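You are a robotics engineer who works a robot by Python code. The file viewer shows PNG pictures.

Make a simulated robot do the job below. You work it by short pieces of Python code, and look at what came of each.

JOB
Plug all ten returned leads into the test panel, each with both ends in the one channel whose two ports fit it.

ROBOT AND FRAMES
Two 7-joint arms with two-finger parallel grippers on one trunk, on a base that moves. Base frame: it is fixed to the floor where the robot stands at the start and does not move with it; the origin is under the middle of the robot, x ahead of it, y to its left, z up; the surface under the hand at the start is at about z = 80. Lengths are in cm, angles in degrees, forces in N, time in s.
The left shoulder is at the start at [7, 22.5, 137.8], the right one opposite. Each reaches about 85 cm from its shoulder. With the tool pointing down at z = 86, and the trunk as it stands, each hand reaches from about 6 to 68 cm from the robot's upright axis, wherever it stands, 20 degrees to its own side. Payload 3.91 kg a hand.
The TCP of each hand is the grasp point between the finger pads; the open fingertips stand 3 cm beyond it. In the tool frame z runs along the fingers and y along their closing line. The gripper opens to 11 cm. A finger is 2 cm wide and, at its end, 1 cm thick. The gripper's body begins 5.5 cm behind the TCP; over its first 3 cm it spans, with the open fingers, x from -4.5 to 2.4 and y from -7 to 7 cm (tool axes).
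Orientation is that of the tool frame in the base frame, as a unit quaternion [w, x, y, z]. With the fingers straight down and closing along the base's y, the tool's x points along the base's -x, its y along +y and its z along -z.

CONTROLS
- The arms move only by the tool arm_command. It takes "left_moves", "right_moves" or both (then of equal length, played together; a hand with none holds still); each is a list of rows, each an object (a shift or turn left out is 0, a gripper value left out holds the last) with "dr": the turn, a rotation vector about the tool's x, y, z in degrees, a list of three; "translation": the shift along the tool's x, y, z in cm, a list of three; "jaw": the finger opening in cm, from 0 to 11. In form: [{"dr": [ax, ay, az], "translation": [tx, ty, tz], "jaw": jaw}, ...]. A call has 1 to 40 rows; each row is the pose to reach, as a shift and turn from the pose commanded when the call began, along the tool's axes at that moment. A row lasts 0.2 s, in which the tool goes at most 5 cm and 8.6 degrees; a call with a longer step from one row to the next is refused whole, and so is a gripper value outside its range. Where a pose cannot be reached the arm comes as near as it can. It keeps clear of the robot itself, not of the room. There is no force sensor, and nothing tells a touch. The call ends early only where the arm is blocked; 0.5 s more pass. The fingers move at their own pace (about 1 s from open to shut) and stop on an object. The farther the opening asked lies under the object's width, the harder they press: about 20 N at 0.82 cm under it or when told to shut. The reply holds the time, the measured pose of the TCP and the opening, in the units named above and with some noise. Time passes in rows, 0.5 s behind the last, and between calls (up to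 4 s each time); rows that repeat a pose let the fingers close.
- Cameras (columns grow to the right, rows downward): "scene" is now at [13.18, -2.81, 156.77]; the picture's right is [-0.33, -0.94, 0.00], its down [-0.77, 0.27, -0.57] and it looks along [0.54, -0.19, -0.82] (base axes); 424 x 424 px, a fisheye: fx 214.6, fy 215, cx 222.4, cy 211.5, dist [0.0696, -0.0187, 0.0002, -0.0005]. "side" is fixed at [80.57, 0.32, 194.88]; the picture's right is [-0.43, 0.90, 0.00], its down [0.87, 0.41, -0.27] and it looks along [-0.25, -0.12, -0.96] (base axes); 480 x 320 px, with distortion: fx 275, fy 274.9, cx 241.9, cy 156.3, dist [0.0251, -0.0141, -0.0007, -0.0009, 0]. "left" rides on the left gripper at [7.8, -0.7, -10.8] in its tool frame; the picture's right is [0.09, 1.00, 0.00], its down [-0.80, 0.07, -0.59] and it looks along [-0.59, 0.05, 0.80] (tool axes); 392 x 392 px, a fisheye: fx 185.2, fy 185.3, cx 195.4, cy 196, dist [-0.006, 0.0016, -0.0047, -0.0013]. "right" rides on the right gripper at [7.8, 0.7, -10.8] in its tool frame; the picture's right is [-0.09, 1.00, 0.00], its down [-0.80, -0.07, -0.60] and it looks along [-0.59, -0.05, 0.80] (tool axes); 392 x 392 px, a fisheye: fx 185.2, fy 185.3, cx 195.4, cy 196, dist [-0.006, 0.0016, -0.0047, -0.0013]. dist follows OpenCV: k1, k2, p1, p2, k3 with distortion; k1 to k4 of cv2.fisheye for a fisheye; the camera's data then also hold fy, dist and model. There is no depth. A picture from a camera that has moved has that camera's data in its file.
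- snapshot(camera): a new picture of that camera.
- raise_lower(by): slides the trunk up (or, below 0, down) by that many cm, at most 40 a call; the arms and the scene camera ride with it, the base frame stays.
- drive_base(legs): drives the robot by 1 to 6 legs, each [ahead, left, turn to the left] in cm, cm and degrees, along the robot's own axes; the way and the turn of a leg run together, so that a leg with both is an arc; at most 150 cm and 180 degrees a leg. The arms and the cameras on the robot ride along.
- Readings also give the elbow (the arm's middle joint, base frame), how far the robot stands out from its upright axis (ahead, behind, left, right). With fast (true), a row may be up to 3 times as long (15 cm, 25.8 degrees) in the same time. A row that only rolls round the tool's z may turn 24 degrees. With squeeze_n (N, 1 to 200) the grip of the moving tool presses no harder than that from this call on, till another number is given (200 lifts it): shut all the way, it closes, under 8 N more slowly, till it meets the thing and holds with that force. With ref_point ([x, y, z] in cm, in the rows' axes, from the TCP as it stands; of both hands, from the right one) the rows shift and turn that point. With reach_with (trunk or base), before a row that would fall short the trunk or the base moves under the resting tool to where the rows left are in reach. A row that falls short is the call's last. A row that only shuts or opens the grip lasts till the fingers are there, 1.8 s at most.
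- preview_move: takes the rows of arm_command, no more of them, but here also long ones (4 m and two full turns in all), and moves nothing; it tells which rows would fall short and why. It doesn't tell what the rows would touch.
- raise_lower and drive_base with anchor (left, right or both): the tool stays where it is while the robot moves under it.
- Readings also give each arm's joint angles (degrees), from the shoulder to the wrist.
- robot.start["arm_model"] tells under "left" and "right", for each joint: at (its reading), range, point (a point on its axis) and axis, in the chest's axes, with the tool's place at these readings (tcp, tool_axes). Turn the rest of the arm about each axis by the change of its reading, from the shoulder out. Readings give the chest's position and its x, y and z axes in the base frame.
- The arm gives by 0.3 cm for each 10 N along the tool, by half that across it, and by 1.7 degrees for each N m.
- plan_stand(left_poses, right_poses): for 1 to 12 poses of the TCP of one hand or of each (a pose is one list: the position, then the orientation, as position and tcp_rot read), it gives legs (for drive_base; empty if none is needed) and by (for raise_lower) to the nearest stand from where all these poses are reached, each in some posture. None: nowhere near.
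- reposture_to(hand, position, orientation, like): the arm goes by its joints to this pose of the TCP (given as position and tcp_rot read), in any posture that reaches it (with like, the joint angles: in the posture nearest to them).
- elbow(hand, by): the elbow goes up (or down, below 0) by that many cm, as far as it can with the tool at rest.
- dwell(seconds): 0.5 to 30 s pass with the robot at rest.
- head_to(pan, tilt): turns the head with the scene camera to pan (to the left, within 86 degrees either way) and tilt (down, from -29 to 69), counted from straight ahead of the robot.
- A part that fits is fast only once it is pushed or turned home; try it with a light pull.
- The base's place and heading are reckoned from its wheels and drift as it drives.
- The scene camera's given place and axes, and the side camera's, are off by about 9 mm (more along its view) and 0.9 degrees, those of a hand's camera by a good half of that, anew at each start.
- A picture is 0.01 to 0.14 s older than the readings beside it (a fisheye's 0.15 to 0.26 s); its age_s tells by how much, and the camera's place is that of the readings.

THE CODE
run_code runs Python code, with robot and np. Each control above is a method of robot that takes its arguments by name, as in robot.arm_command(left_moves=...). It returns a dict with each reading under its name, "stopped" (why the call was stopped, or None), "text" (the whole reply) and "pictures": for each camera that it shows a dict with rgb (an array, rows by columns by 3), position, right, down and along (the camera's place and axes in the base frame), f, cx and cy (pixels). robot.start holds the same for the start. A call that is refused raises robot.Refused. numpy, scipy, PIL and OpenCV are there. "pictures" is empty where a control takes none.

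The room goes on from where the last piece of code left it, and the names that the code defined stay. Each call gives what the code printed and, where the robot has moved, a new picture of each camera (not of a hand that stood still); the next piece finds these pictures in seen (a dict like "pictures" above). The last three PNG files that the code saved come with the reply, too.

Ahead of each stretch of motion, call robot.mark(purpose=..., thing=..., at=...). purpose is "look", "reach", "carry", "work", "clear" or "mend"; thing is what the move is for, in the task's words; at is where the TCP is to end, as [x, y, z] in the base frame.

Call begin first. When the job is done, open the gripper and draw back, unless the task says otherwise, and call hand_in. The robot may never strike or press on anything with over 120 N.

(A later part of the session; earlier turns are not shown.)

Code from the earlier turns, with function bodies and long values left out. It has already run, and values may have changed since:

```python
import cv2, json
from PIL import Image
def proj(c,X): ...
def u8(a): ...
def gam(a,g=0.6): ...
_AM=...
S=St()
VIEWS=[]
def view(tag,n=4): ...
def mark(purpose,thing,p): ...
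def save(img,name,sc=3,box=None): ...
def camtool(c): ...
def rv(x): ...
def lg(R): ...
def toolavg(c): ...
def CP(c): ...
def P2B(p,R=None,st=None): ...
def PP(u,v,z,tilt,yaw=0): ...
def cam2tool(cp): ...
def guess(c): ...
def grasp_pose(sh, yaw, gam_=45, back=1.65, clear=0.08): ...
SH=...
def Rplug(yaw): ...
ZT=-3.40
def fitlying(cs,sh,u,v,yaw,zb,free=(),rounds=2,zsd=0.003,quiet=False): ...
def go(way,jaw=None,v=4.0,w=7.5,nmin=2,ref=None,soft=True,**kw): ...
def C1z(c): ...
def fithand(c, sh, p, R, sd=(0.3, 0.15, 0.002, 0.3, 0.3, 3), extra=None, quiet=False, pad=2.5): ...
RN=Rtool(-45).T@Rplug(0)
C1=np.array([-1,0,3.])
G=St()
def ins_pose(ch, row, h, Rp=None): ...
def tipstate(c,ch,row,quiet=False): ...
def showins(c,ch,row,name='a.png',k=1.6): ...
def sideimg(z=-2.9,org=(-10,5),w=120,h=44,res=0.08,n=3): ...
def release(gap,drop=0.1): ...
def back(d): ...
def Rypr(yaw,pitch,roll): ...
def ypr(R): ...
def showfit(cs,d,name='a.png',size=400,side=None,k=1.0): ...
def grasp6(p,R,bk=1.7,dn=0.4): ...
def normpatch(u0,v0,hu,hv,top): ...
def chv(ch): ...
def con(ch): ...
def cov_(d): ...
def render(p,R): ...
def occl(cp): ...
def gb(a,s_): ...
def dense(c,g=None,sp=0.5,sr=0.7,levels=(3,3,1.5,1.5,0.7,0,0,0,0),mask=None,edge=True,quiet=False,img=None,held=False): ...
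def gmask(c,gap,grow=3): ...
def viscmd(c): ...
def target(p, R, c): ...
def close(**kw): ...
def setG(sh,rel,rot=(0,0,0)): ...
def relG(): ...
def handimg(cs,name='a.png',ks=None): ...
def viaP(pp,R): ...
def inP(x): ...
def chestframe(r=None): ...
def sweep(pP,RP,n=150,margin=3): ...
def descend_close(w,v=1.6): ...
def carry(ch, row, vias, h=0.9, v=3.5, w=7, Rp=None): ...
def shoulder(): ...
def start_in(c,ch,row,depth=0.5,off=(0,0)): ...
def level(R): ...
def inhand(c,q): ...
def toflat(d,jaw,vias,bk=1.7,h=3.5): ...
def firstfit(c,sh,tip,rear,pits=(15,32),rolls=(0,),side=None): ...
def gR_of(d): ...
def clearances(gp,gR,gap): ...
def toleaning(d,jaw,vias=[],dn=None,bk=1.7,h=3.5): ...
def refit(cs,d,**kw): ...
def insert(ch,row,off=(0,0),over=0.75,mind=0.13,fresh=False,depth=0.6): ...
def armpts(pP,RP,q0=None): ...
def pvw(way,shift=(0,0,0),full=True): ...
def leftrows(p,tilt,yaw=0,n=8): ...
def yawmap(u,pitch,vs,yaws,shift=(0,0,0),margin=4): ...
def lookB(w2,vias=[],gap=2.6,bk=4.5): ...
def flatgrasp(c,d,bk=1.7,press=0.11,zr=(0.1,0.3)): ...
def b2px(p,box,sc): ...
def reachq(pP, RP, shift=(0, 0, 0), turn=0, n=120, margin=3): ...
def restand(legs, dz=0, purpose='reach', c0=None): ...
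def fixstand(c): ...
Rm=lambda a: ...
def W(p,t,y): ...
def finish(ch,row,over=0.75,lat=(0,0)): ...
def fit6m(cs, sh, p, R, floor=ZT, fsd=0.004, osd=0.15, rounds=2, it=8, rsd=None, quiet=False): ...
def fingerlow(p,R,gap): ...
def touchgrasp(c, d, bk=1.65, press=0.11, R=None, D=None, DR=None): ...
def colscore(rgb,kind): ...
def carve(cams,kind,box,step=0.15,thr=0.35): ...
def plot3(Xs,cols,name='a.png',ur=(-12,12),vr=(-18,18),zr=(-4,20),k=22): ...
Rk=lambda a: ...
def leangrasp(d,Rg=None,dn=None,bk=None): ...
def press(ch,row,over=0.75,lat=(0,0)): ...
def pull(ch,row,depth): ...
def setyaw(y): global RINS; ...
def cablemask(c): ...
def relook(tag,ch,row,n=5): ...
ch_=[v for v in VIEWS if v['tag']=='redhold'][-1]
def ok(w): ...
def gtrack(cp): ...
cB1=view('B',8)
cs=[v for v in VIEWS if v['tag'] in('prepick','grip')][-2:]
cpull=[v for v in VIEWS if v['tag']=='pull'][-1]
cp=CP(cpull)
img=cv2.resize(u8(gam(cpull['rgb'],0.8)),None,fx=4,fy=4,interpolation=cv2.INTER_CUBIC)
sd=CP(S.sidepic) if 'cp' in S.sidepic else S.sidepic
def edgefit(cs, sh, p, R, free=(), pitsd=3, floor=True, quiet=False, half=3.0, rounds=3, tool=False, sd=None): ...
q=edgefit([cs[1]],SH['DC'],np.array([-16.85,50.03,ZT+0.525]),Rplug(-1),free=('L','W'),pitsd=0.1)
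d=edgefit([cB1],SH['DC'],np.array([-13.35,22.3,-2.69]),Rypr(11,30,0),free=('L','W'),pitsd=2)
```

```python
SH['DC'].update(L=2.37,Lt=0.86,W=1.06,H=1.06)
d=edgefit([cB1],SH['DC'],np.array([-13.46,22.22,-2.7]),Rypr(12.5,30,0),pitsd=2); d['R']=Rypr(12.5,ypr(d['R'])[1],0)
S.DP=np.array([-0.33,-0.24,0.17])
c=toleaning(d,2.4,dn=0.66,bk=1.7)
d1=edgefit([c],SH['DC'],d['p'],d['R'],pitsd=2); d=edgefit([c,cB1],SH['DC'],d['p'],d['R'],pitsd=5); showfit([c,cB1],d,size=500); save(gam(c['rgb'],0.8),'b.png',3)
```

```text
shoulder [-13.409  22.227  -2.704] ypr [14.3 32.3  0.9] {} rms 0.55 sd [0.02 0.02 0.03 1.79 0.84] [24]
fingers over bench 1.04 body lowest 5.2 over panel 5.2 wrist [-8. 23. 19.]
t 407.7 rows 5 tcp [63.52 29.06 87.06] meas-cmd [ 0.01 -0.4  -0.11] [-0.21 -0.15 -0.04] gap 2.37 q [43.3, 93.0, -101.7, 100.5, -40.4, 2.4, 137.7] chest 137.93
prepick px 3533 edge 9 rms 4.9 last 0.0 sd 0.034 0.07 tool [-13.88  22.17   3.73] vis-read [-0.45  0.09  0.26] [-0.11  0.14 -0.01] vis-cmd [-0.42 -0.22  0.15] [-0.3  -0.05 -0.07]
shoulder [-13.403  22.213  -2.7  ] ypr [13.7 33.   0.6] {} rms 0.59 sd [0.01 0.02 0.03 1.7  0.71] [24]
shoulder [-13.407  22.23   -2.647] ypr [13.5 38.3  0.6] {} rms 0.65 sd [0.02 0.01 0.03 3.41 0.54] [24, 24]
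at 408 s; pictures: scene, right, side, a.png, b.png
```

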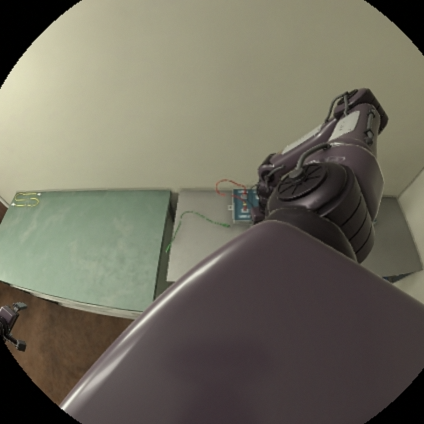

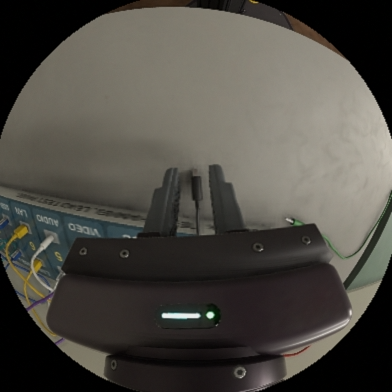

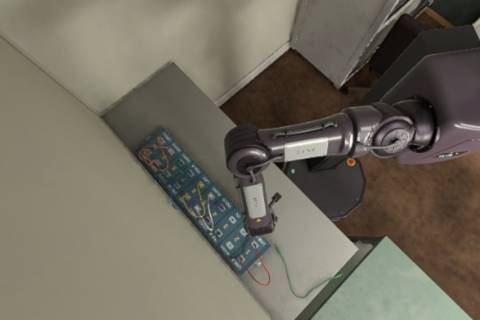

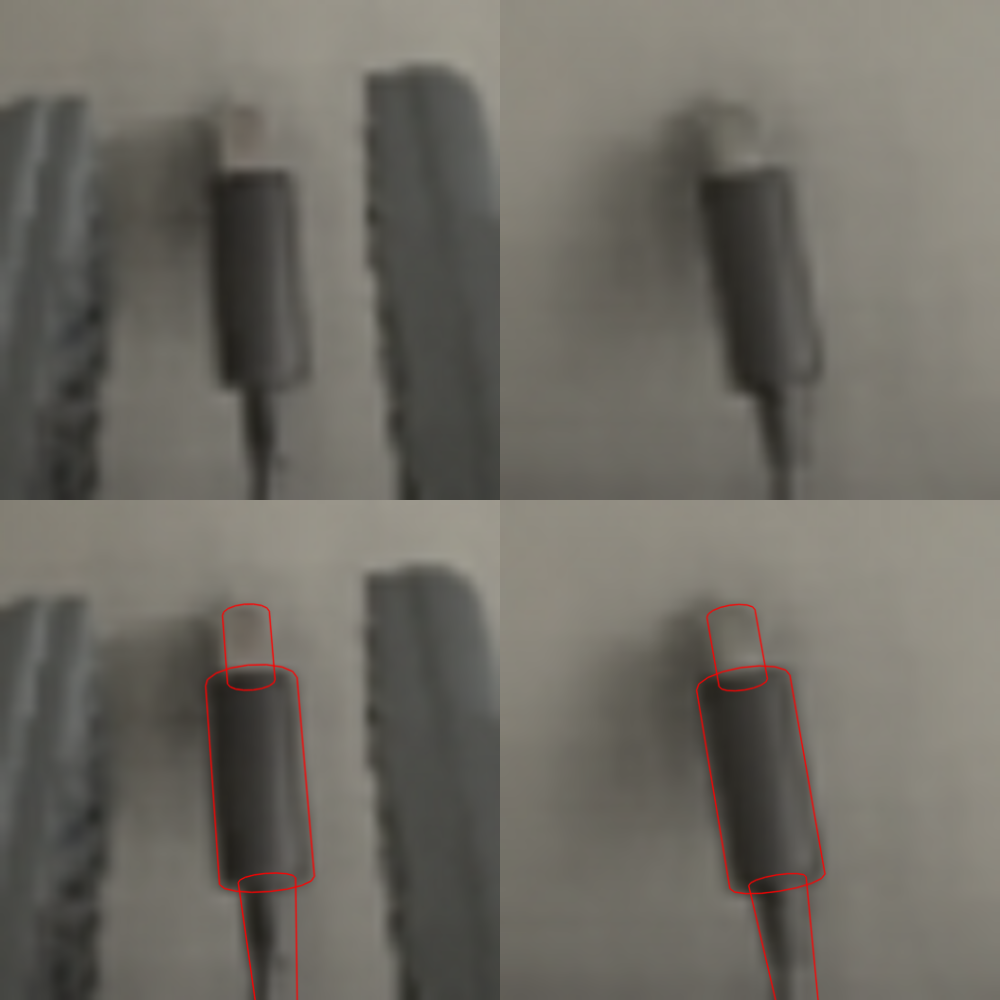

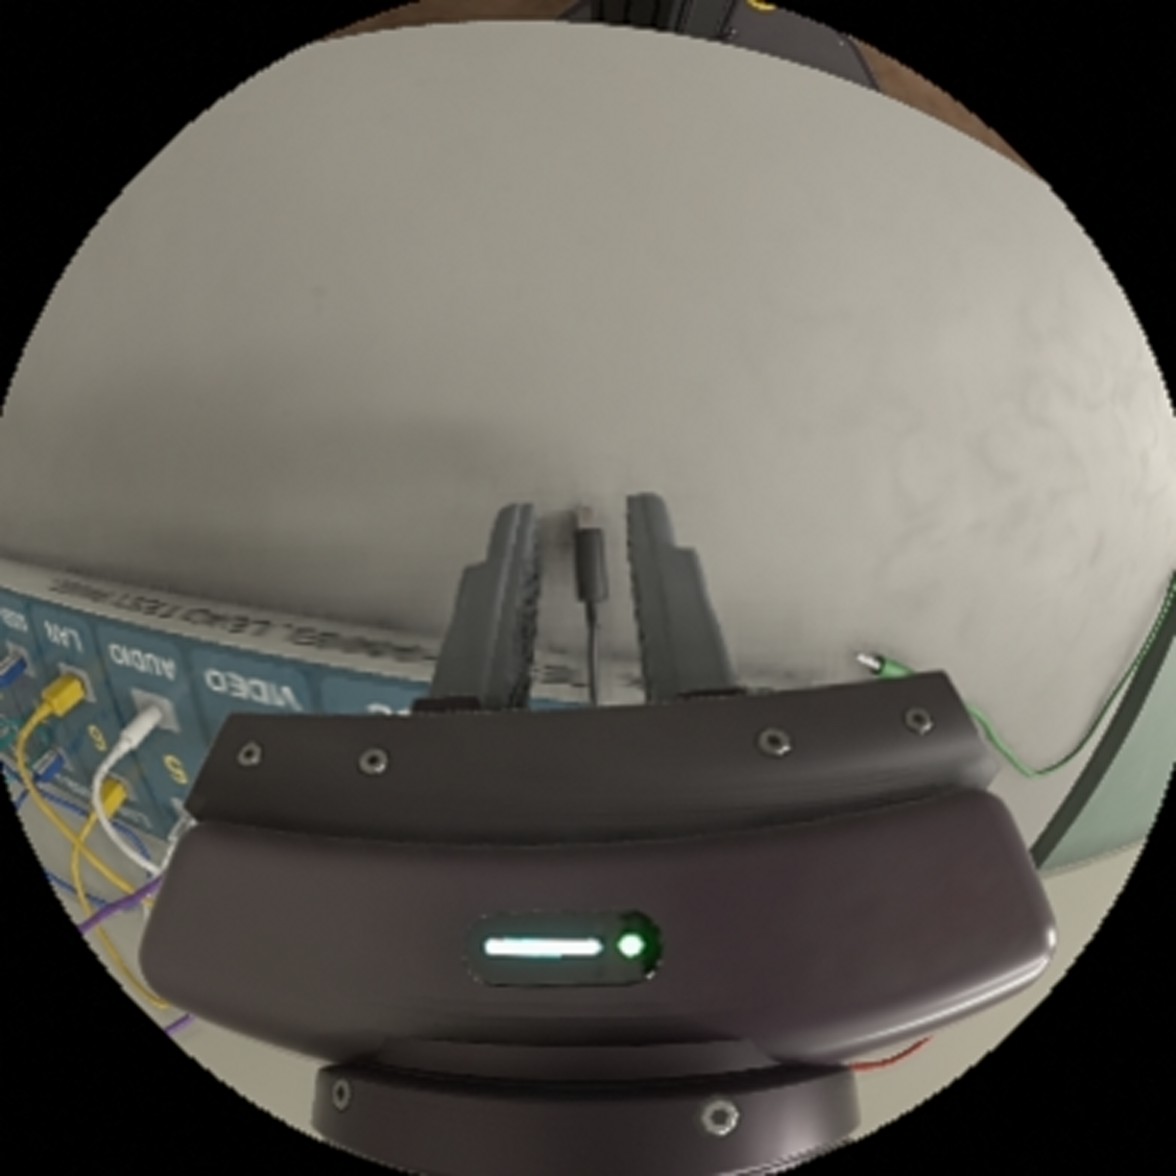

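```python
d=edgefit([c,cB1],SH['DC'],np.array([-13.41,22.22,-2.72]),Rypr(13.5,31,0),pitsd=0.3); d['R']=level(d['R'])
gp,gR=grasp6(d['p'],d['R'],1.7,0.68); clearances(gp,gR,2.4); D=np.array([-0.39,-0.22,0.18])
w=P2B(gp-D,rv([0.28,0.05,0.05])@gR); mark('reach',S.thing,w[0]); descend_close(w)
cg=view('grip',8); g=guess(cg); gx=guess(c); dense(cg,(g[0]+c['cp'][0]-gx[0],c['cp'][1]@gx[1].T@g[1]),sp=0.15,sr=0.25)
G.sh=d['sh']; p,R=inhand(cg,d); rel=RN.T@(p-C1); e=lg(RN.T@R); setG(d['sh'],[rel[0],0.005,rel[2]],(0,e[1],0)); handimg([cg])
q=edgefit([cg],G.sh,G.p,G.R,floor=False,tool=True,sd=[0.3,0.01,0.002,0.01,0.01],half=2.0)
```

```text
shoulder [-13.408  22.227  -2.712] ypr [13.5 31.1 -0. ] {} rms 0.69 sd [0.01 0.01 0.02 0.3  0.55] [24, 24]
fingers over bench 0.98 body lowest 5.0 over panel 5.0 wrist [-7. 24. 19.]
t 410.0 rows 6 tcp [65.59 29.44 83.99] meas-cmd [ 0.12 -0.44 -0.15] [-0.3  -0.37 -0.16] gap 0.95 q [42.1, 86.1, -101.9, 90.7, -39.7, 6.2, 135.7] chest 137.93
grip px 3708 edge 0 rms 4.4 last 0.001 sd 0.06 0.1 tool [-11.8   22.5    0.62] vis-read [-0.37  0.08  0.21] [-0.26  0.15  0.02] vis-cmd [-0.3  -0.31  0.06] [-0.6  -0.21 -0.17]
rel C1 [ 1.7   -0.126  0.82 ] tip [ 2.56  -0.127  0.821] [-0.  -0.1 -0.1]
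shoulder [ 0.797 -0.019  3.638] ypr [ 0.022  0.014 -0.    -0.    -0.   ] {} rms 0.76 sd [0.01 0.01 0.   0.01 0.01] [24]
at 410 s; pictures: scene, right, side, a.png
```

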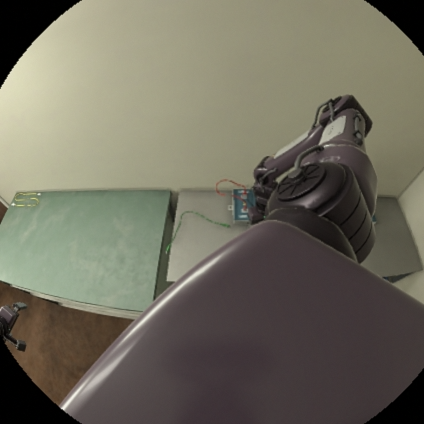

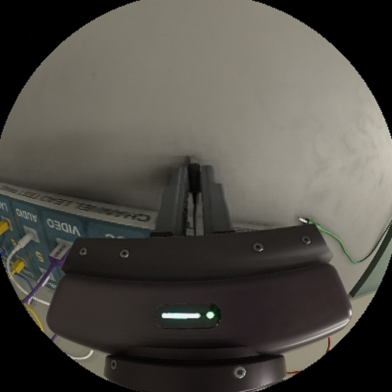

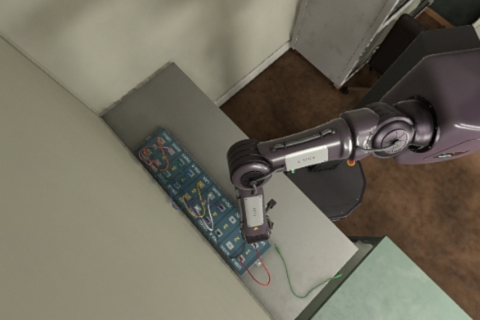

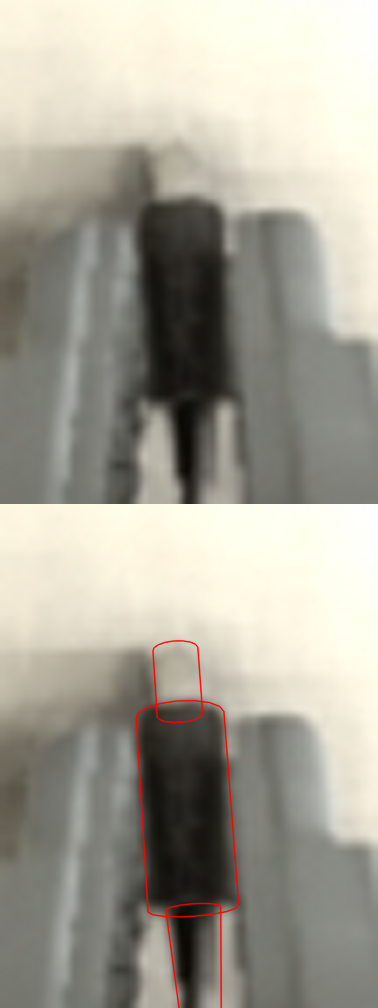

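```python
setG(SH['DC'],[1.71,0.012,0.82],(0,0,0)); S.DI=np.array([-0.42,-0.33,0.2])
c=carry(3,0,[(shoulder()+[-0.3,-0.5,3.4],0.15),([-10,17,3.9],0.72)]); showins(c,3,0)
Image.fromarray(u8(np.asarray(sideimg(org=(-10,30),w=66,h=44,res=0.055,n=1)))).save('c.png'); print(gtrack(S.sidepic))
```

```text
t 412.7 rows 11 tcp [71.79 23.02 88.16] meas-cmd [ 0.04 -0.36 -0.11] [-0.04 -0.23  0.02] gap 0.92 q [29.2, 89.4, -122.5, 103.2, 39.8, -47.1, 126.1] chest 137.93
t 413.2 meas-cmd [ 0.03 -0.35 -0.12] [-0.06 -0.13  0.01] gap 0.92 [29.2, 89.5, -122.5, 103.3, 39.6, -47.0, 126.1]
preins px 12935 edge 1 rms 5.5 last 0.068 sd 0.013 0.04 tool [-5.65 16.09  4.8 ] vis-read [-0.45  0.05  0.25] [-0.22 -0.17 -0.14] vis-cmd [-0.47 -0.27  0.12] [-0.27 -0.27 -0.14]
  tip-port [-0.044  0.081  0.818] turn [ 0.03 -0.02  0.01]
[55.54 55.95 56.99 -8.97 36.75]
at 413 s; pictures: scene, right, side, a.png, c.png
```

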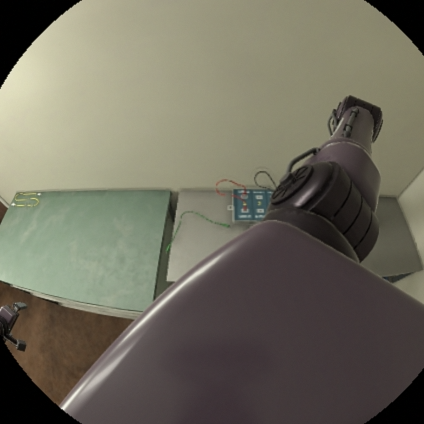

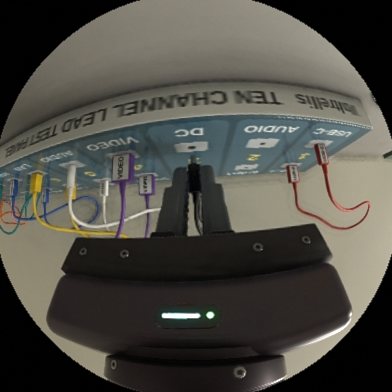

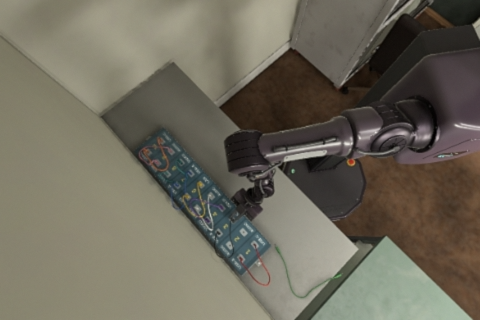

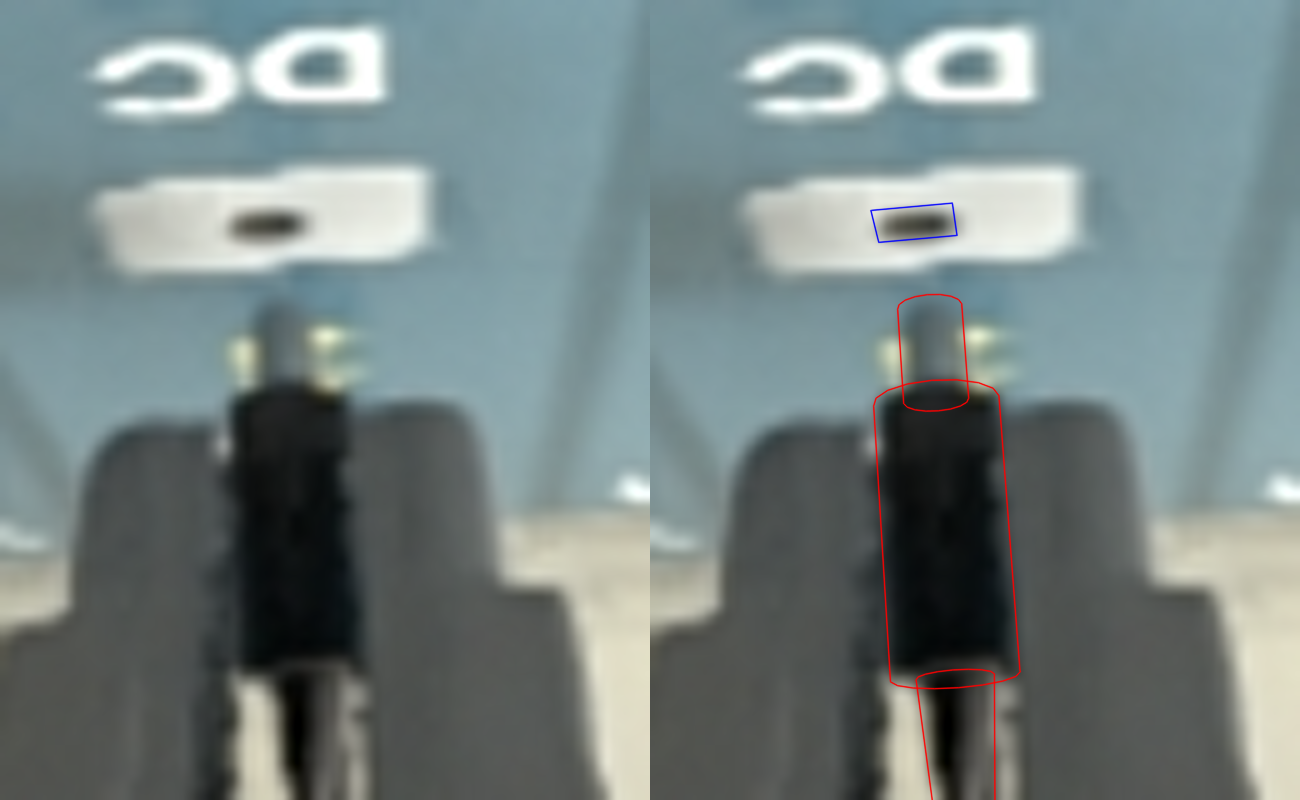

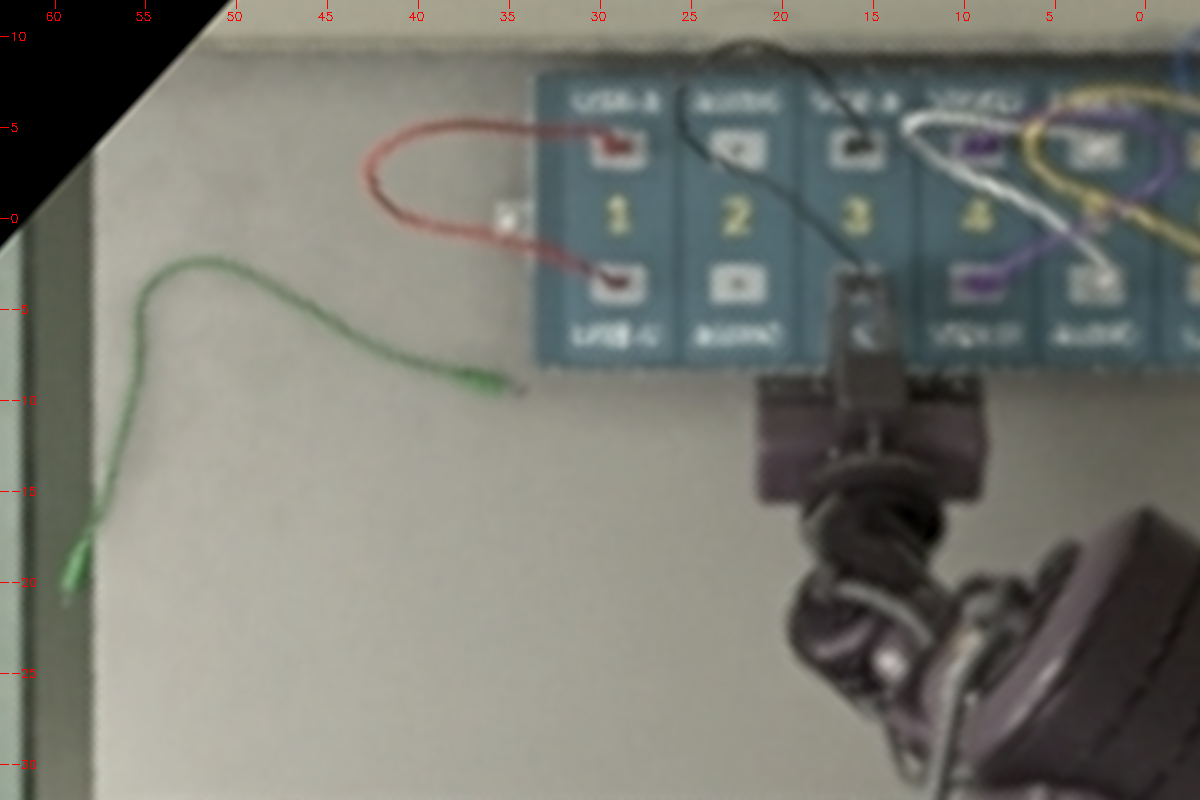

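```python
dense(c,c['cp'],held=True); tipstate(c,3,0)
print(insert(3,0,mind=0.1))
```

```text
preins px 12993 edge 1 rms 5.5 last 0.001 sd 0.013 0.04 tool [-5.65 16.09  4.8 ] vis-read [-0.44  0.05  0.25] [-0.23 -0.13 -0.15] vis-cmd [-0.46 -0.27  0.12] [-0.28 -0.23 -0.15]
  tip-port [-0.045  0.082  0.818] turn [0.02 0.02 0.  ]
t 414.5 rows 6 tcp [71.8  22.93 87.05] meas-cmd [ 0.02 -0.39  0.2 ] [ 0.   -0.32  0.03] gap 0.95 q [28.5, 86.9, -122.6, 100.6, 39.7, -47.5, 127.7] chest 138.03
in px 10938 edge 1 rms 5.1 last 0.002 sd 0.015 0.04 tool [-5.67 16.02  3.72] vis-read [-0.49  0.02  0.29] [-0.13 -0.23 -0.17] vis-cmd [-0.52 -0.28  0.46] [-0.13 -0.57 -0.18]
  tip-port [-0.033  0.019 -0.25 ] turn [ 0.15 -0.34 -0.03]
t 415.5 rows 5 tcp [71.72 22.97 86.48] meas-cmd [-0.14 -0.35  0.62] [-0.02 -1.06 -0.25] gap 0.95 q [28.2, 85.8, -122.4, 99.2, 38.7, -47.4, 129.3] chest 137.95
home px 9756 edge 1 rms 5.3 last 0.008 sd 0.016 0.05 tool [-5.65 16.04  3.12] vis-read [-0.45  0.04  0.24] [-0.23 -0.24 -0.19] vis-cmd [-0.58 -0.26  0.84] [-0.23 -1.3  -0.44]
  tip-port [-0.012  0.026 -0.848] turn [ 0.05 -0.37 -0.29]
t 416.3 rows 3 tcp [71.76 22.96 86.5 ] meas-cmd [-0.03 -0.37 -0.27] [0.05 0.32 0.22] gap 0.95 q [28.1, 86.6, -122.2, 100.2, 38.9, -47.1, 128.4] chest 137.92
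pull px 10061 edge 2 rms 5.2 last 0.005 sd 0.016 0.05 tool [-5.63 16.02  3.14] vis-read [-0.5   0.03  0.2 ] [-0.11 -0.24 -0.11] vis-cmd [-0.48 -0.28 -0.05] [-0.1   0.07  0.03]
  tip-port [-0.041  0.026 -0.854] turn [0.19 0.3  0.18]
depth 0.848 -> 0.854
True
at 416 s; pictures: scene, right, side, a.png
```

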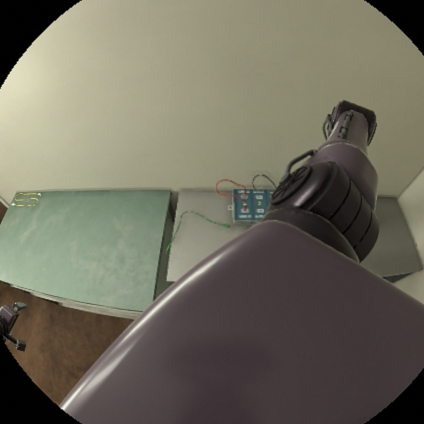

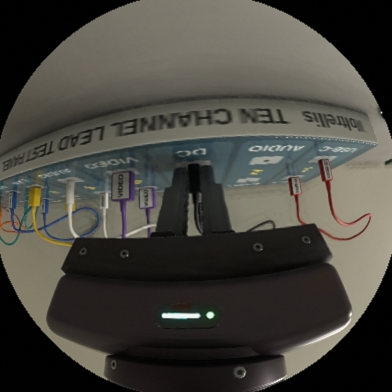

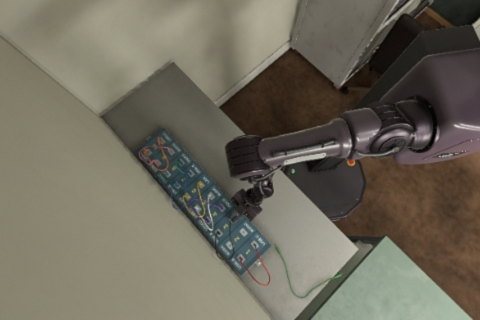

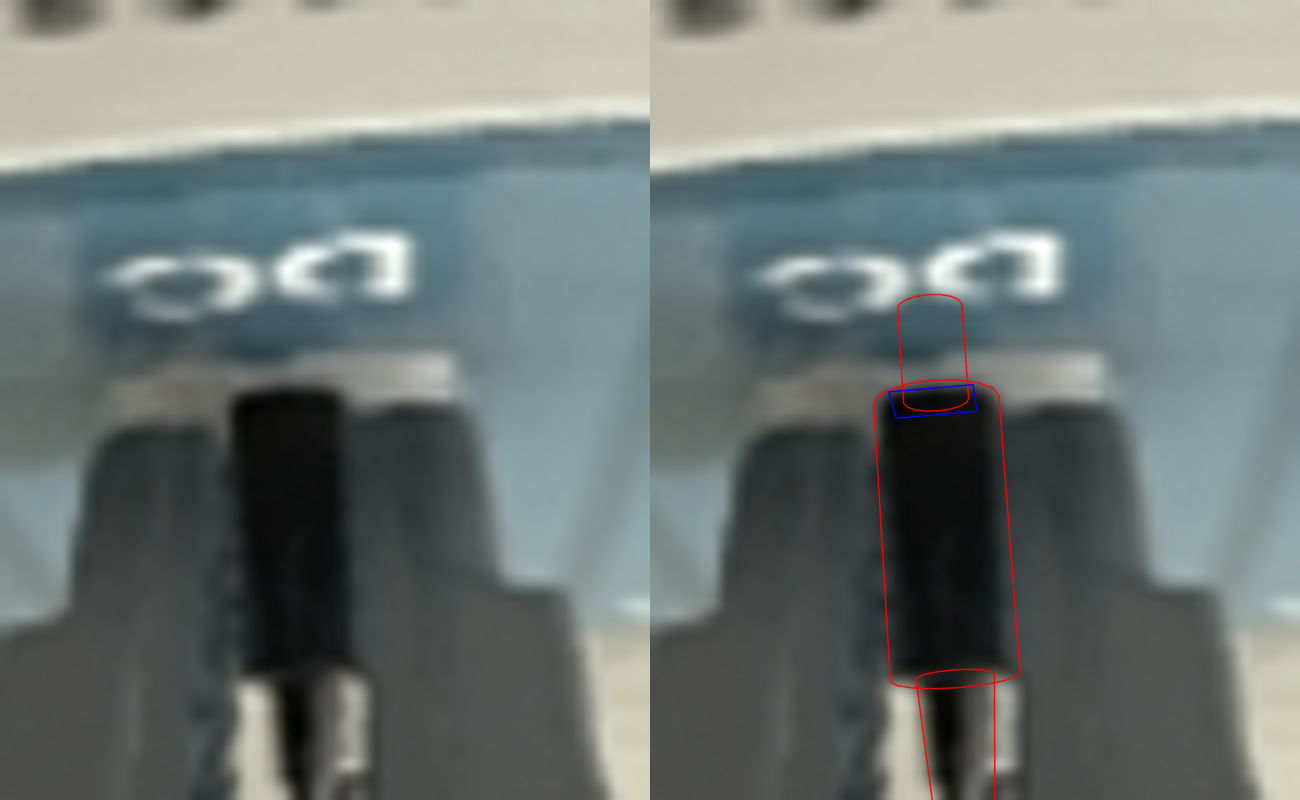

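```python
im=sideimg(org=(-8,42),w=42,h=32,res=0.04,n=6); Image.fromarray(u8(np.asarray(im))).save('c.png')
dG=fitlying([cB1],SH['AUD'],-9.2,35.2,75,ZT,rounds=3); showfit([cB1],dG,size=500)
gp,gR=grasp_pose((dG['u'],dG['v']),dG['yaw'],back=1.7,clear=0.0); print(gp,reachq(gp,gR)); clearances(gp,gR,2.2)
for sh_ in ((0,5,0),(0,10,0),(-5,0,0),(0,-5,0),(0,0,-5),(0,0,5)): print(sh_,reachq(gp,gR,sh_))
wy=[back(4.5),PP(-13,25,9,15,25),PP(-11,35,7,-25,55),P2B(gp+[0,0.3,3.5]-S.DP,gR)]
print(pvw(wy)); print(pvw(wy+[P2B(gp-S.DP,gR)]))
```

```text
u -9.310 v 35.367 yaw 74.2 bottom -3.401 axis -2.961 top -2.521 {} rms 0.84 sd [0.007 0.015 0.254 0.003] 1
[-8.46062334 38.3632165  -0.57157288] None
fingers over bench 0.00 body lowest 0.1 over panel 0.1 wrist [-5. 51. 13.]
(0, 5, 0) (9, [63, 29, -138, 44, -75, 26, 90])
(0, 10, 0) (11, [64, 38, -135, 53, -73, 19, 91])
(-5, 0, 0) None
(0, -5, 0) None
(0, 0, -5) (4, [73, 27, -143, 49, -79, 31, 92])
(0, 0, 5) None
every row is in reach
every row is in reach
at 416 s; pictures: scene, side, c.png, a.png
```

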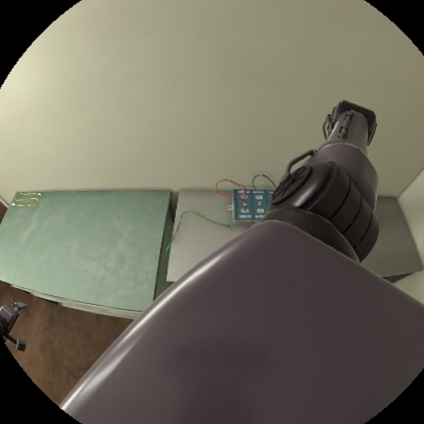

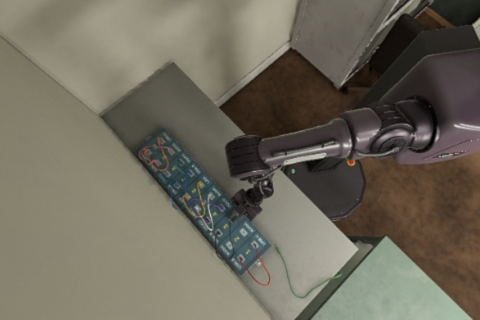

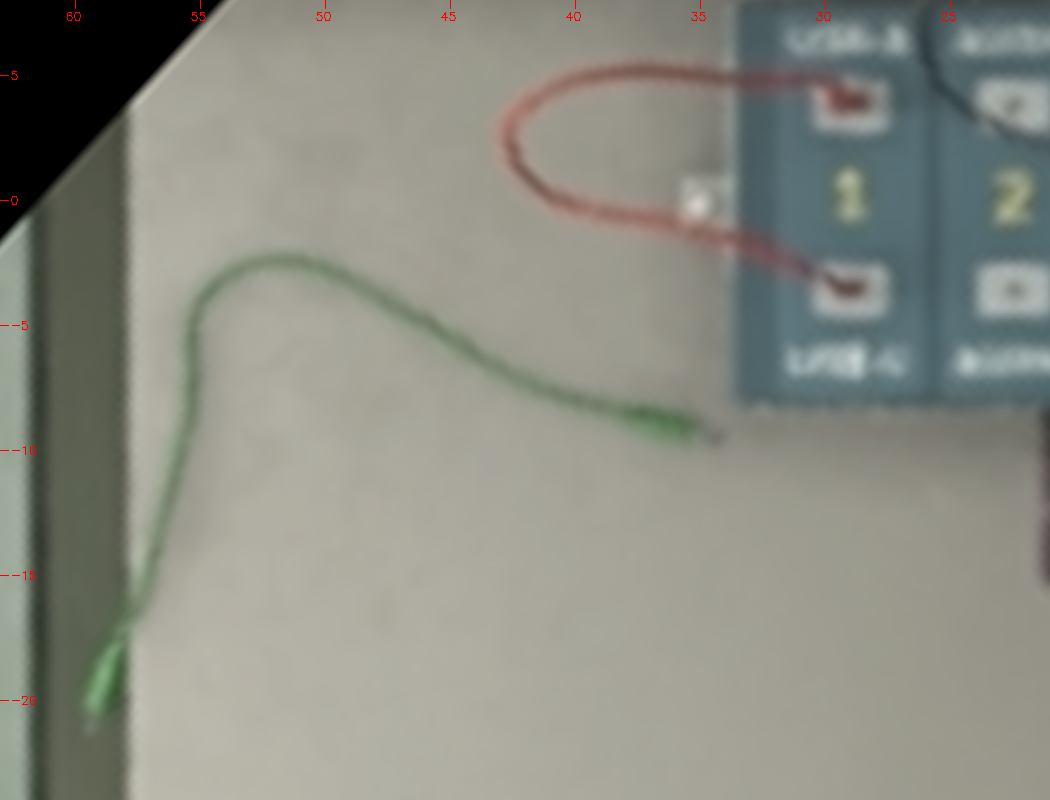

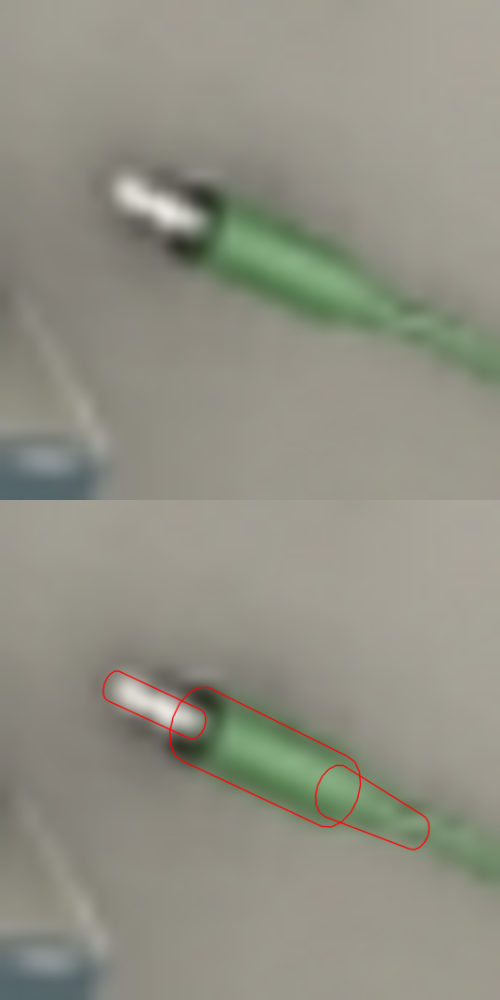

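```python
print(_AM['right']['rng'])
for g_ in (45,48,51):
    print(g_,[(y,reachq(*grasp_pose((dG['u'],dG['v']),y,gam_=g_,back=1.7,clear=0.0),margin=0.5)) for y in (74,67,60,52)])
```

```text
[[ -66.  170.]
 [ -23.  147.]
 [-147.  147.]
 [   2.  144.]
 [ -84.   84.]
 [-115.  115.]
 [-172.  172.]]
45 [(74, None), (67, (3, [43, 24, -7, 5, -77, -89, 46])), (60, None), (52, None)]
48 [(74, (8, [64, 23, -139, 37, -76, 31, 89])), (67, (6, [60, 21, -141, 28, -78, 39, 88])), (60, (2, [43, 26, -6, 4, -79, -84, 51])), (52, None)]
51 [(74, (11, [66, 29, -135, 45, -73, 25, 92])), (67, (10, [65, 28, -136, 40, -74, 31, 94])), (60, (10, [63, 27, -137, 35, -74, 38, 96])), (52, (9, [60, 25, -138, 26, -75, 46, 96]))]
at 416 s; pictures: none, as the robot has not moved
```

```python
Rg=Rypr(dG['yaw'],4.5,0); gp,gR=grasp6(dG['p'],Rg,1.72,0.4); gp=gp-Rg[:,2]*fingerlow(gp,gR,2.4)/Rg[2,2]; clearances(gp,gR,2.4); print(reachq(gp,gR))
S.DP=np.array([-0.3,-0.2,0.15])
wy=[back(4.5),PP(-13.5,24,9.5,15,25),PP(-11.5,34,7.5,-24,57),P2B(gp+[0.05,0.3,3.3]-S.DP,gR)]
print(pvw(wy+[P2B(gp-S.DP,gR)]))
release(2.4); S.thing='green lead, first audio plug'; mark('reach',S.thing,P2B(gp))
go([back(4.5)]+wy[1:],jaw=2.4); c=view('prepick',8); dense(c,guess(c),sr=0.5)
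d2=fitlying([c],SH['AUD'],dG['u'],dG['v'],dG['yaw'],ZT); showfit([c],d2,size=500); save(gam(c['rgb'],0.8),'b.png',3)
```

```text
fingers over bench 0.00 body lowest 0.8 over panel 0.8 wrist [-5. 50. 14.]
(9, [65, 26, -138, 42, -74, 28, 92])
every row is in reach
t 417.2 rows 2 tcp [71.76 22.91 86.58] meas-cmd [-0.03 -0.41 -0.09] [ 0.06 -0.05  0.07] gap 2.46 q [28.1, 86.4, -122.2, 100.0, 39.3, -47.4, 128.3] chest 138.0
t 421.5 rows 19 tcp [68.92 45.53 86.03] meas-cmd [-0.01 -0.22 -0.24] [-0.18  0.02 -0.11] gap 2.46 q [67.0, 34.3, -123.8, 49.2, -82.6, 14.7, 88.8] chest 137.83
prepick px 12182 edge 12 rms 4.4 last 0.001 sd 0.018 0.03 tool [-8.6  38.45  2.68] vis-read [-0.45  0.06  0.2 ] [-0.11  0.05  0.05] vis-cmd [-0.44 -0.26  0.  ] [-0.32 -0.05 -0.05]
u -9.334 v 35.275 yaw 75.0 bottom -3.400 axis -2.960 top -2.520 {} rms 0.26 sd [0.008 0.013 0.203 0.003] 1
at 421 s; pictures: scene, right, side, a.png, b.png
```

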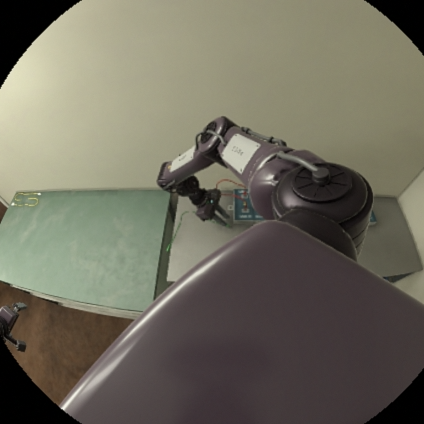

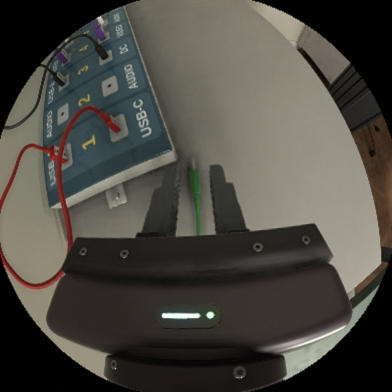

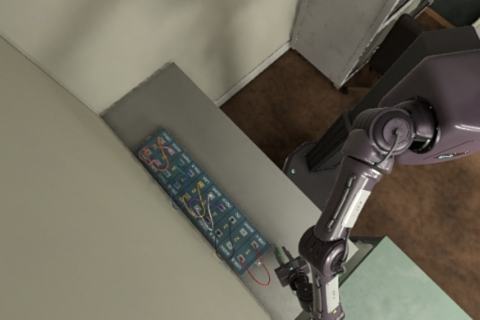

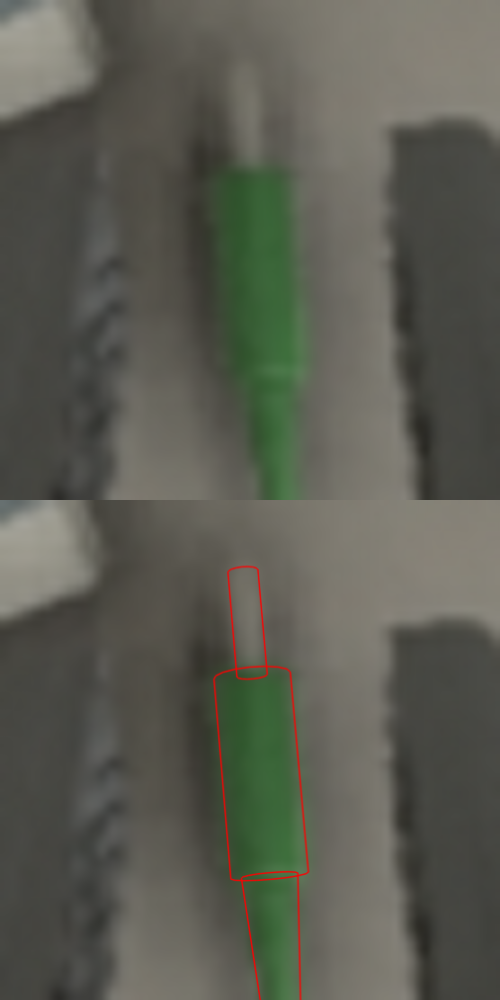

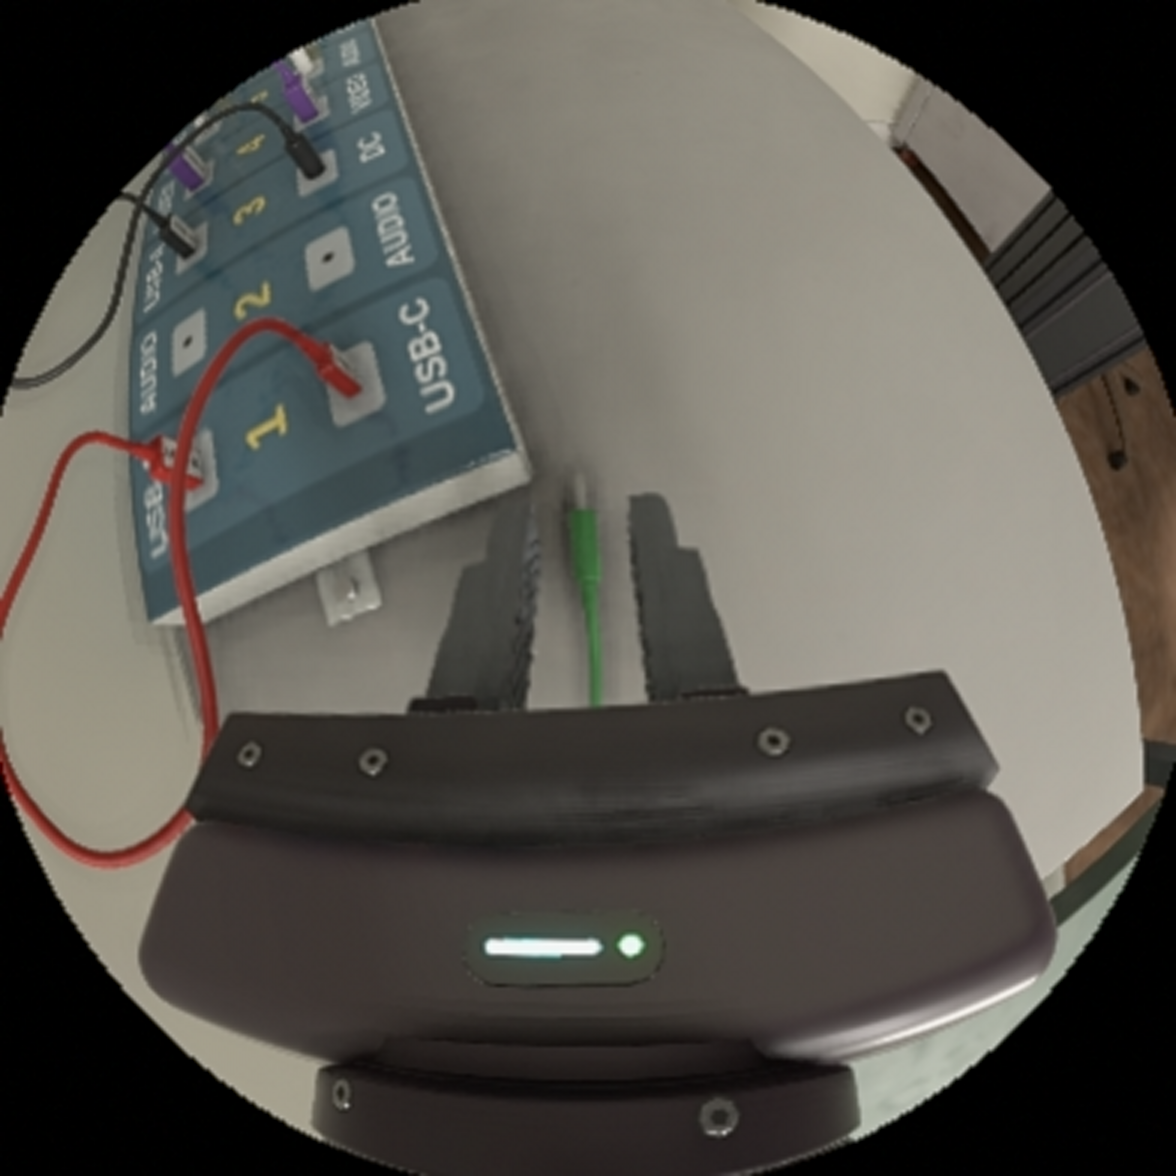

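```python
Rg=Rypr(d2['yaw'],4.5,0); gp,gR=grasp6(d2['p'],Rg,1.74,0.4); gp=gp-Rg[:,2]*fingerlow(gp,gR,2.4)/Rg[2,2]; D=np.array([-0.41,-0.24,0.16])
w=P2B(gp-D,rv([0.3,0.05,0.03])@gR); mark('reach',S.thing,w[0]); descend_close(w)
cg=view('grip',8); dense(cg,guess(cg),sr=0.3)
t=cam2tool(cg['cp']); print('finger over bench by the picture %.3f'%fingerlow(*t,cg['gap']),'read z',toolavg(cg)[0][2].round(2))
G.sh=d2['sh']; p,R=inhand(cg,d2); rel=RN.T@(p-C1); e=lg(RN.T@R)
setG(d2['sh'],[rel[0],0.005,rel[2]],(0,e[1],0)); G.p,G.R=fithand(cg,G.sh,G.p,G.R,sd=(0.3,0.02,0.002,0.01,0.01,0.2)); print(relG()); handimg([cg])
Image.fromarray(u8(np.asarray(sideimg(org=(-10,36),w=56,h=44,res=0.055,n=1)))).save('c.png')
```

```text
t 423.3 rows 6 tcp [68.9  45.16 82.9 ] meas-cmd [-0.03 -0.27 -0.06] [-0.27  0.01 -0.09] gap 0.75 q [61.7, 29.0, -125.2, 39.1, -79.8, 17.1, 85.2] chest 137.84
grip px 12598 edge 9 rms 4.3 last 0.0 sd 0.017 0.04 tool [-8.47 38.22 -0.44] vis-read [-0.35  0.11  0.26] [-0.11 -0.03  0.14] vis-cmd [-0.31 -0.17  0.19] [-0.38 -0.13  0.11]
finger over bench by the picture 0.033 read z 82.89
rel C1 [ 1.837 -0.087  0.549] tip [ 3.093 -0.09   0.647] [-0.  -4.4 -0.1]
in hand: change [ 0.063  0.006 -0.    -0.    -0.    -0.012] rms 0.38 shoulder in tool [ 0.735 -0.011  3.952]
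(array([1.9  , 0.011, 0.554]), array([ 0. , -4.4, -0. ]))
at 423 s; pictures: scene, right, side, a.png, c.png
```

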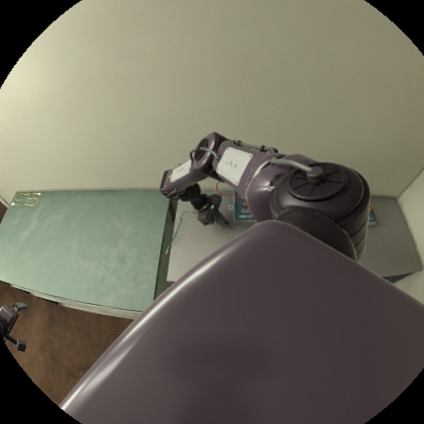

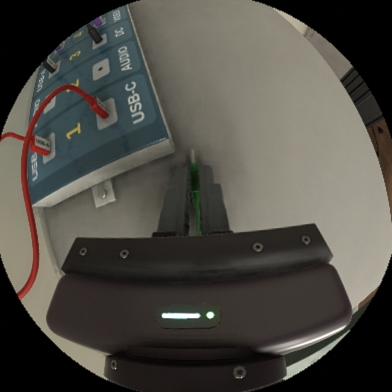

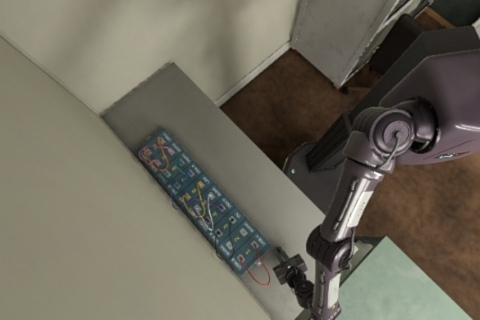

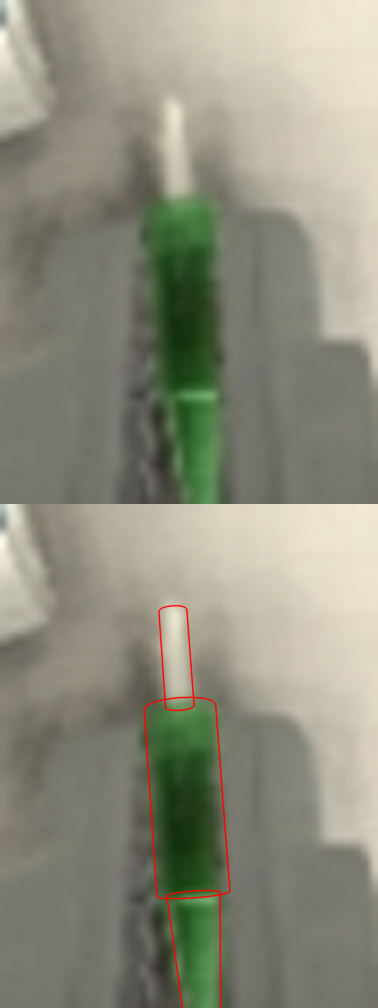

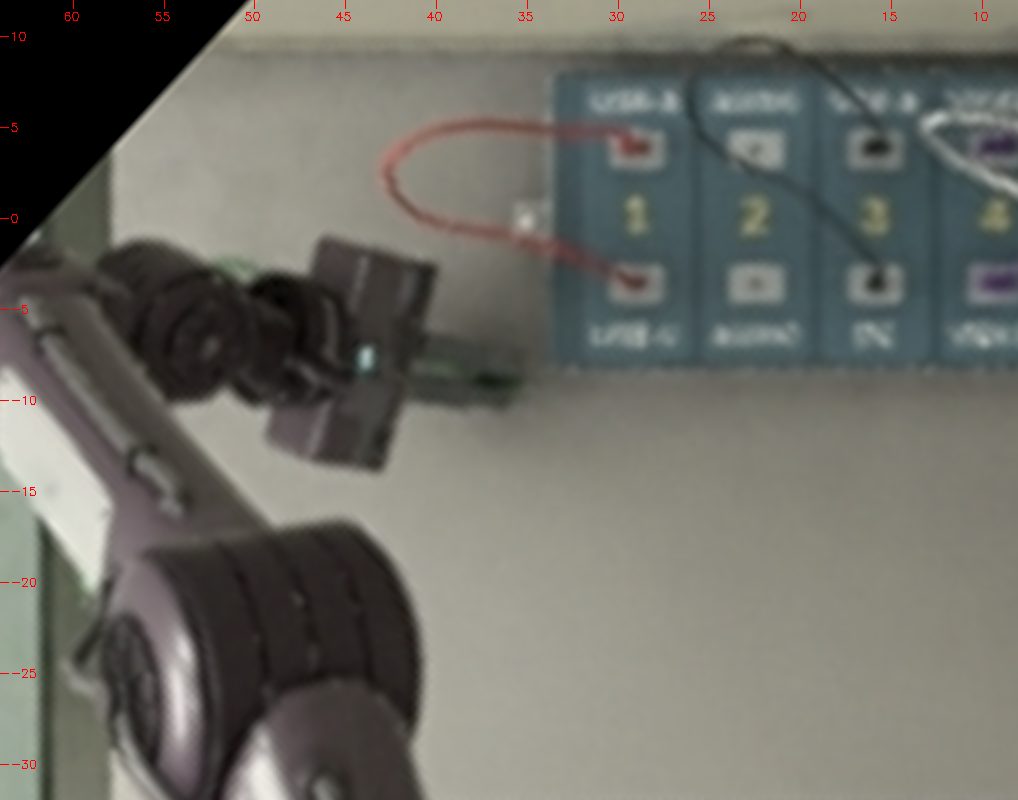

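```python
cp=CP(c); img=cv2.resize(u8(gam(c['rgb'],0.8)),None,fx=5,fy=5,interpolation=cv2.INTER_CUBIC); sd=S.sidepic
for (u,v) in((-1.5,17.3),(0.5,19.4),(3,23),(6.5,26),(9.7,22.5)):
    a=np.array([u,v,-2.9]); dr=sd['position']-a; dr/=dr[2]
    for z in np.arange(0,12,1.):
        X=a+dr*(z+2.9); uv=(proj(cp,X)+0.5)*5
        cv2.circle(img,tuple(int(t) for t in uv),3,(255,0,0),-1); cv2.putText(img,'%d'%z,(int(uv[0])+4,int(uv[1])),0,0.5,(255,255,0),1)
    print((a+dr*9).round(1))
Image.fromarray(img[50:950,:800]).save('a.png')
s0=shoulder(); ip,iR=ins_pose(2,1,0.9); print(s0,ip,reachq(ip,iR))
for z in (17,15):
  for y in (35,50):
    wy=[W(s0+[-0.6,0.2,4],-38,73),W([-16,32,10],-25,60),W([-22,22,z],-10,(y+55)/2),W([-23.5,12.5,z],-5,y),W([-19,12.5,10.5],12,y*0.8)]
    wy2=[W([-15.5,19,7.5],32,16),W([-8.5,22.6,5.2],45,6),W([-0.5,22.6,4.0],49,1),P2B(ip,iR)]
    print(z,y,pvw(wy),pvw(wy+wy2))
```

```text
[-1.6 17.7  6.1]
[ 0.2 19.6  6.1]
[ 2.5 22.9  6.1]
[ 5.8 25.7  6.1]
[ 8.7 22.5  6.1]
[-8.95475961 35.373046   -3.17215095] [ 1.07510088 22.41203128  5.28759855] (45, [-21, 87, -55, 99, 25, -49, 126])
17 35 every row is in reach every row is in reach
17 50 every row is in reach every row is in reach
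15 35 every row is in reach every row is in reach
15 50 every row is in reach every row is in reach
at 423 s; pictures: scene, side, a.png
```

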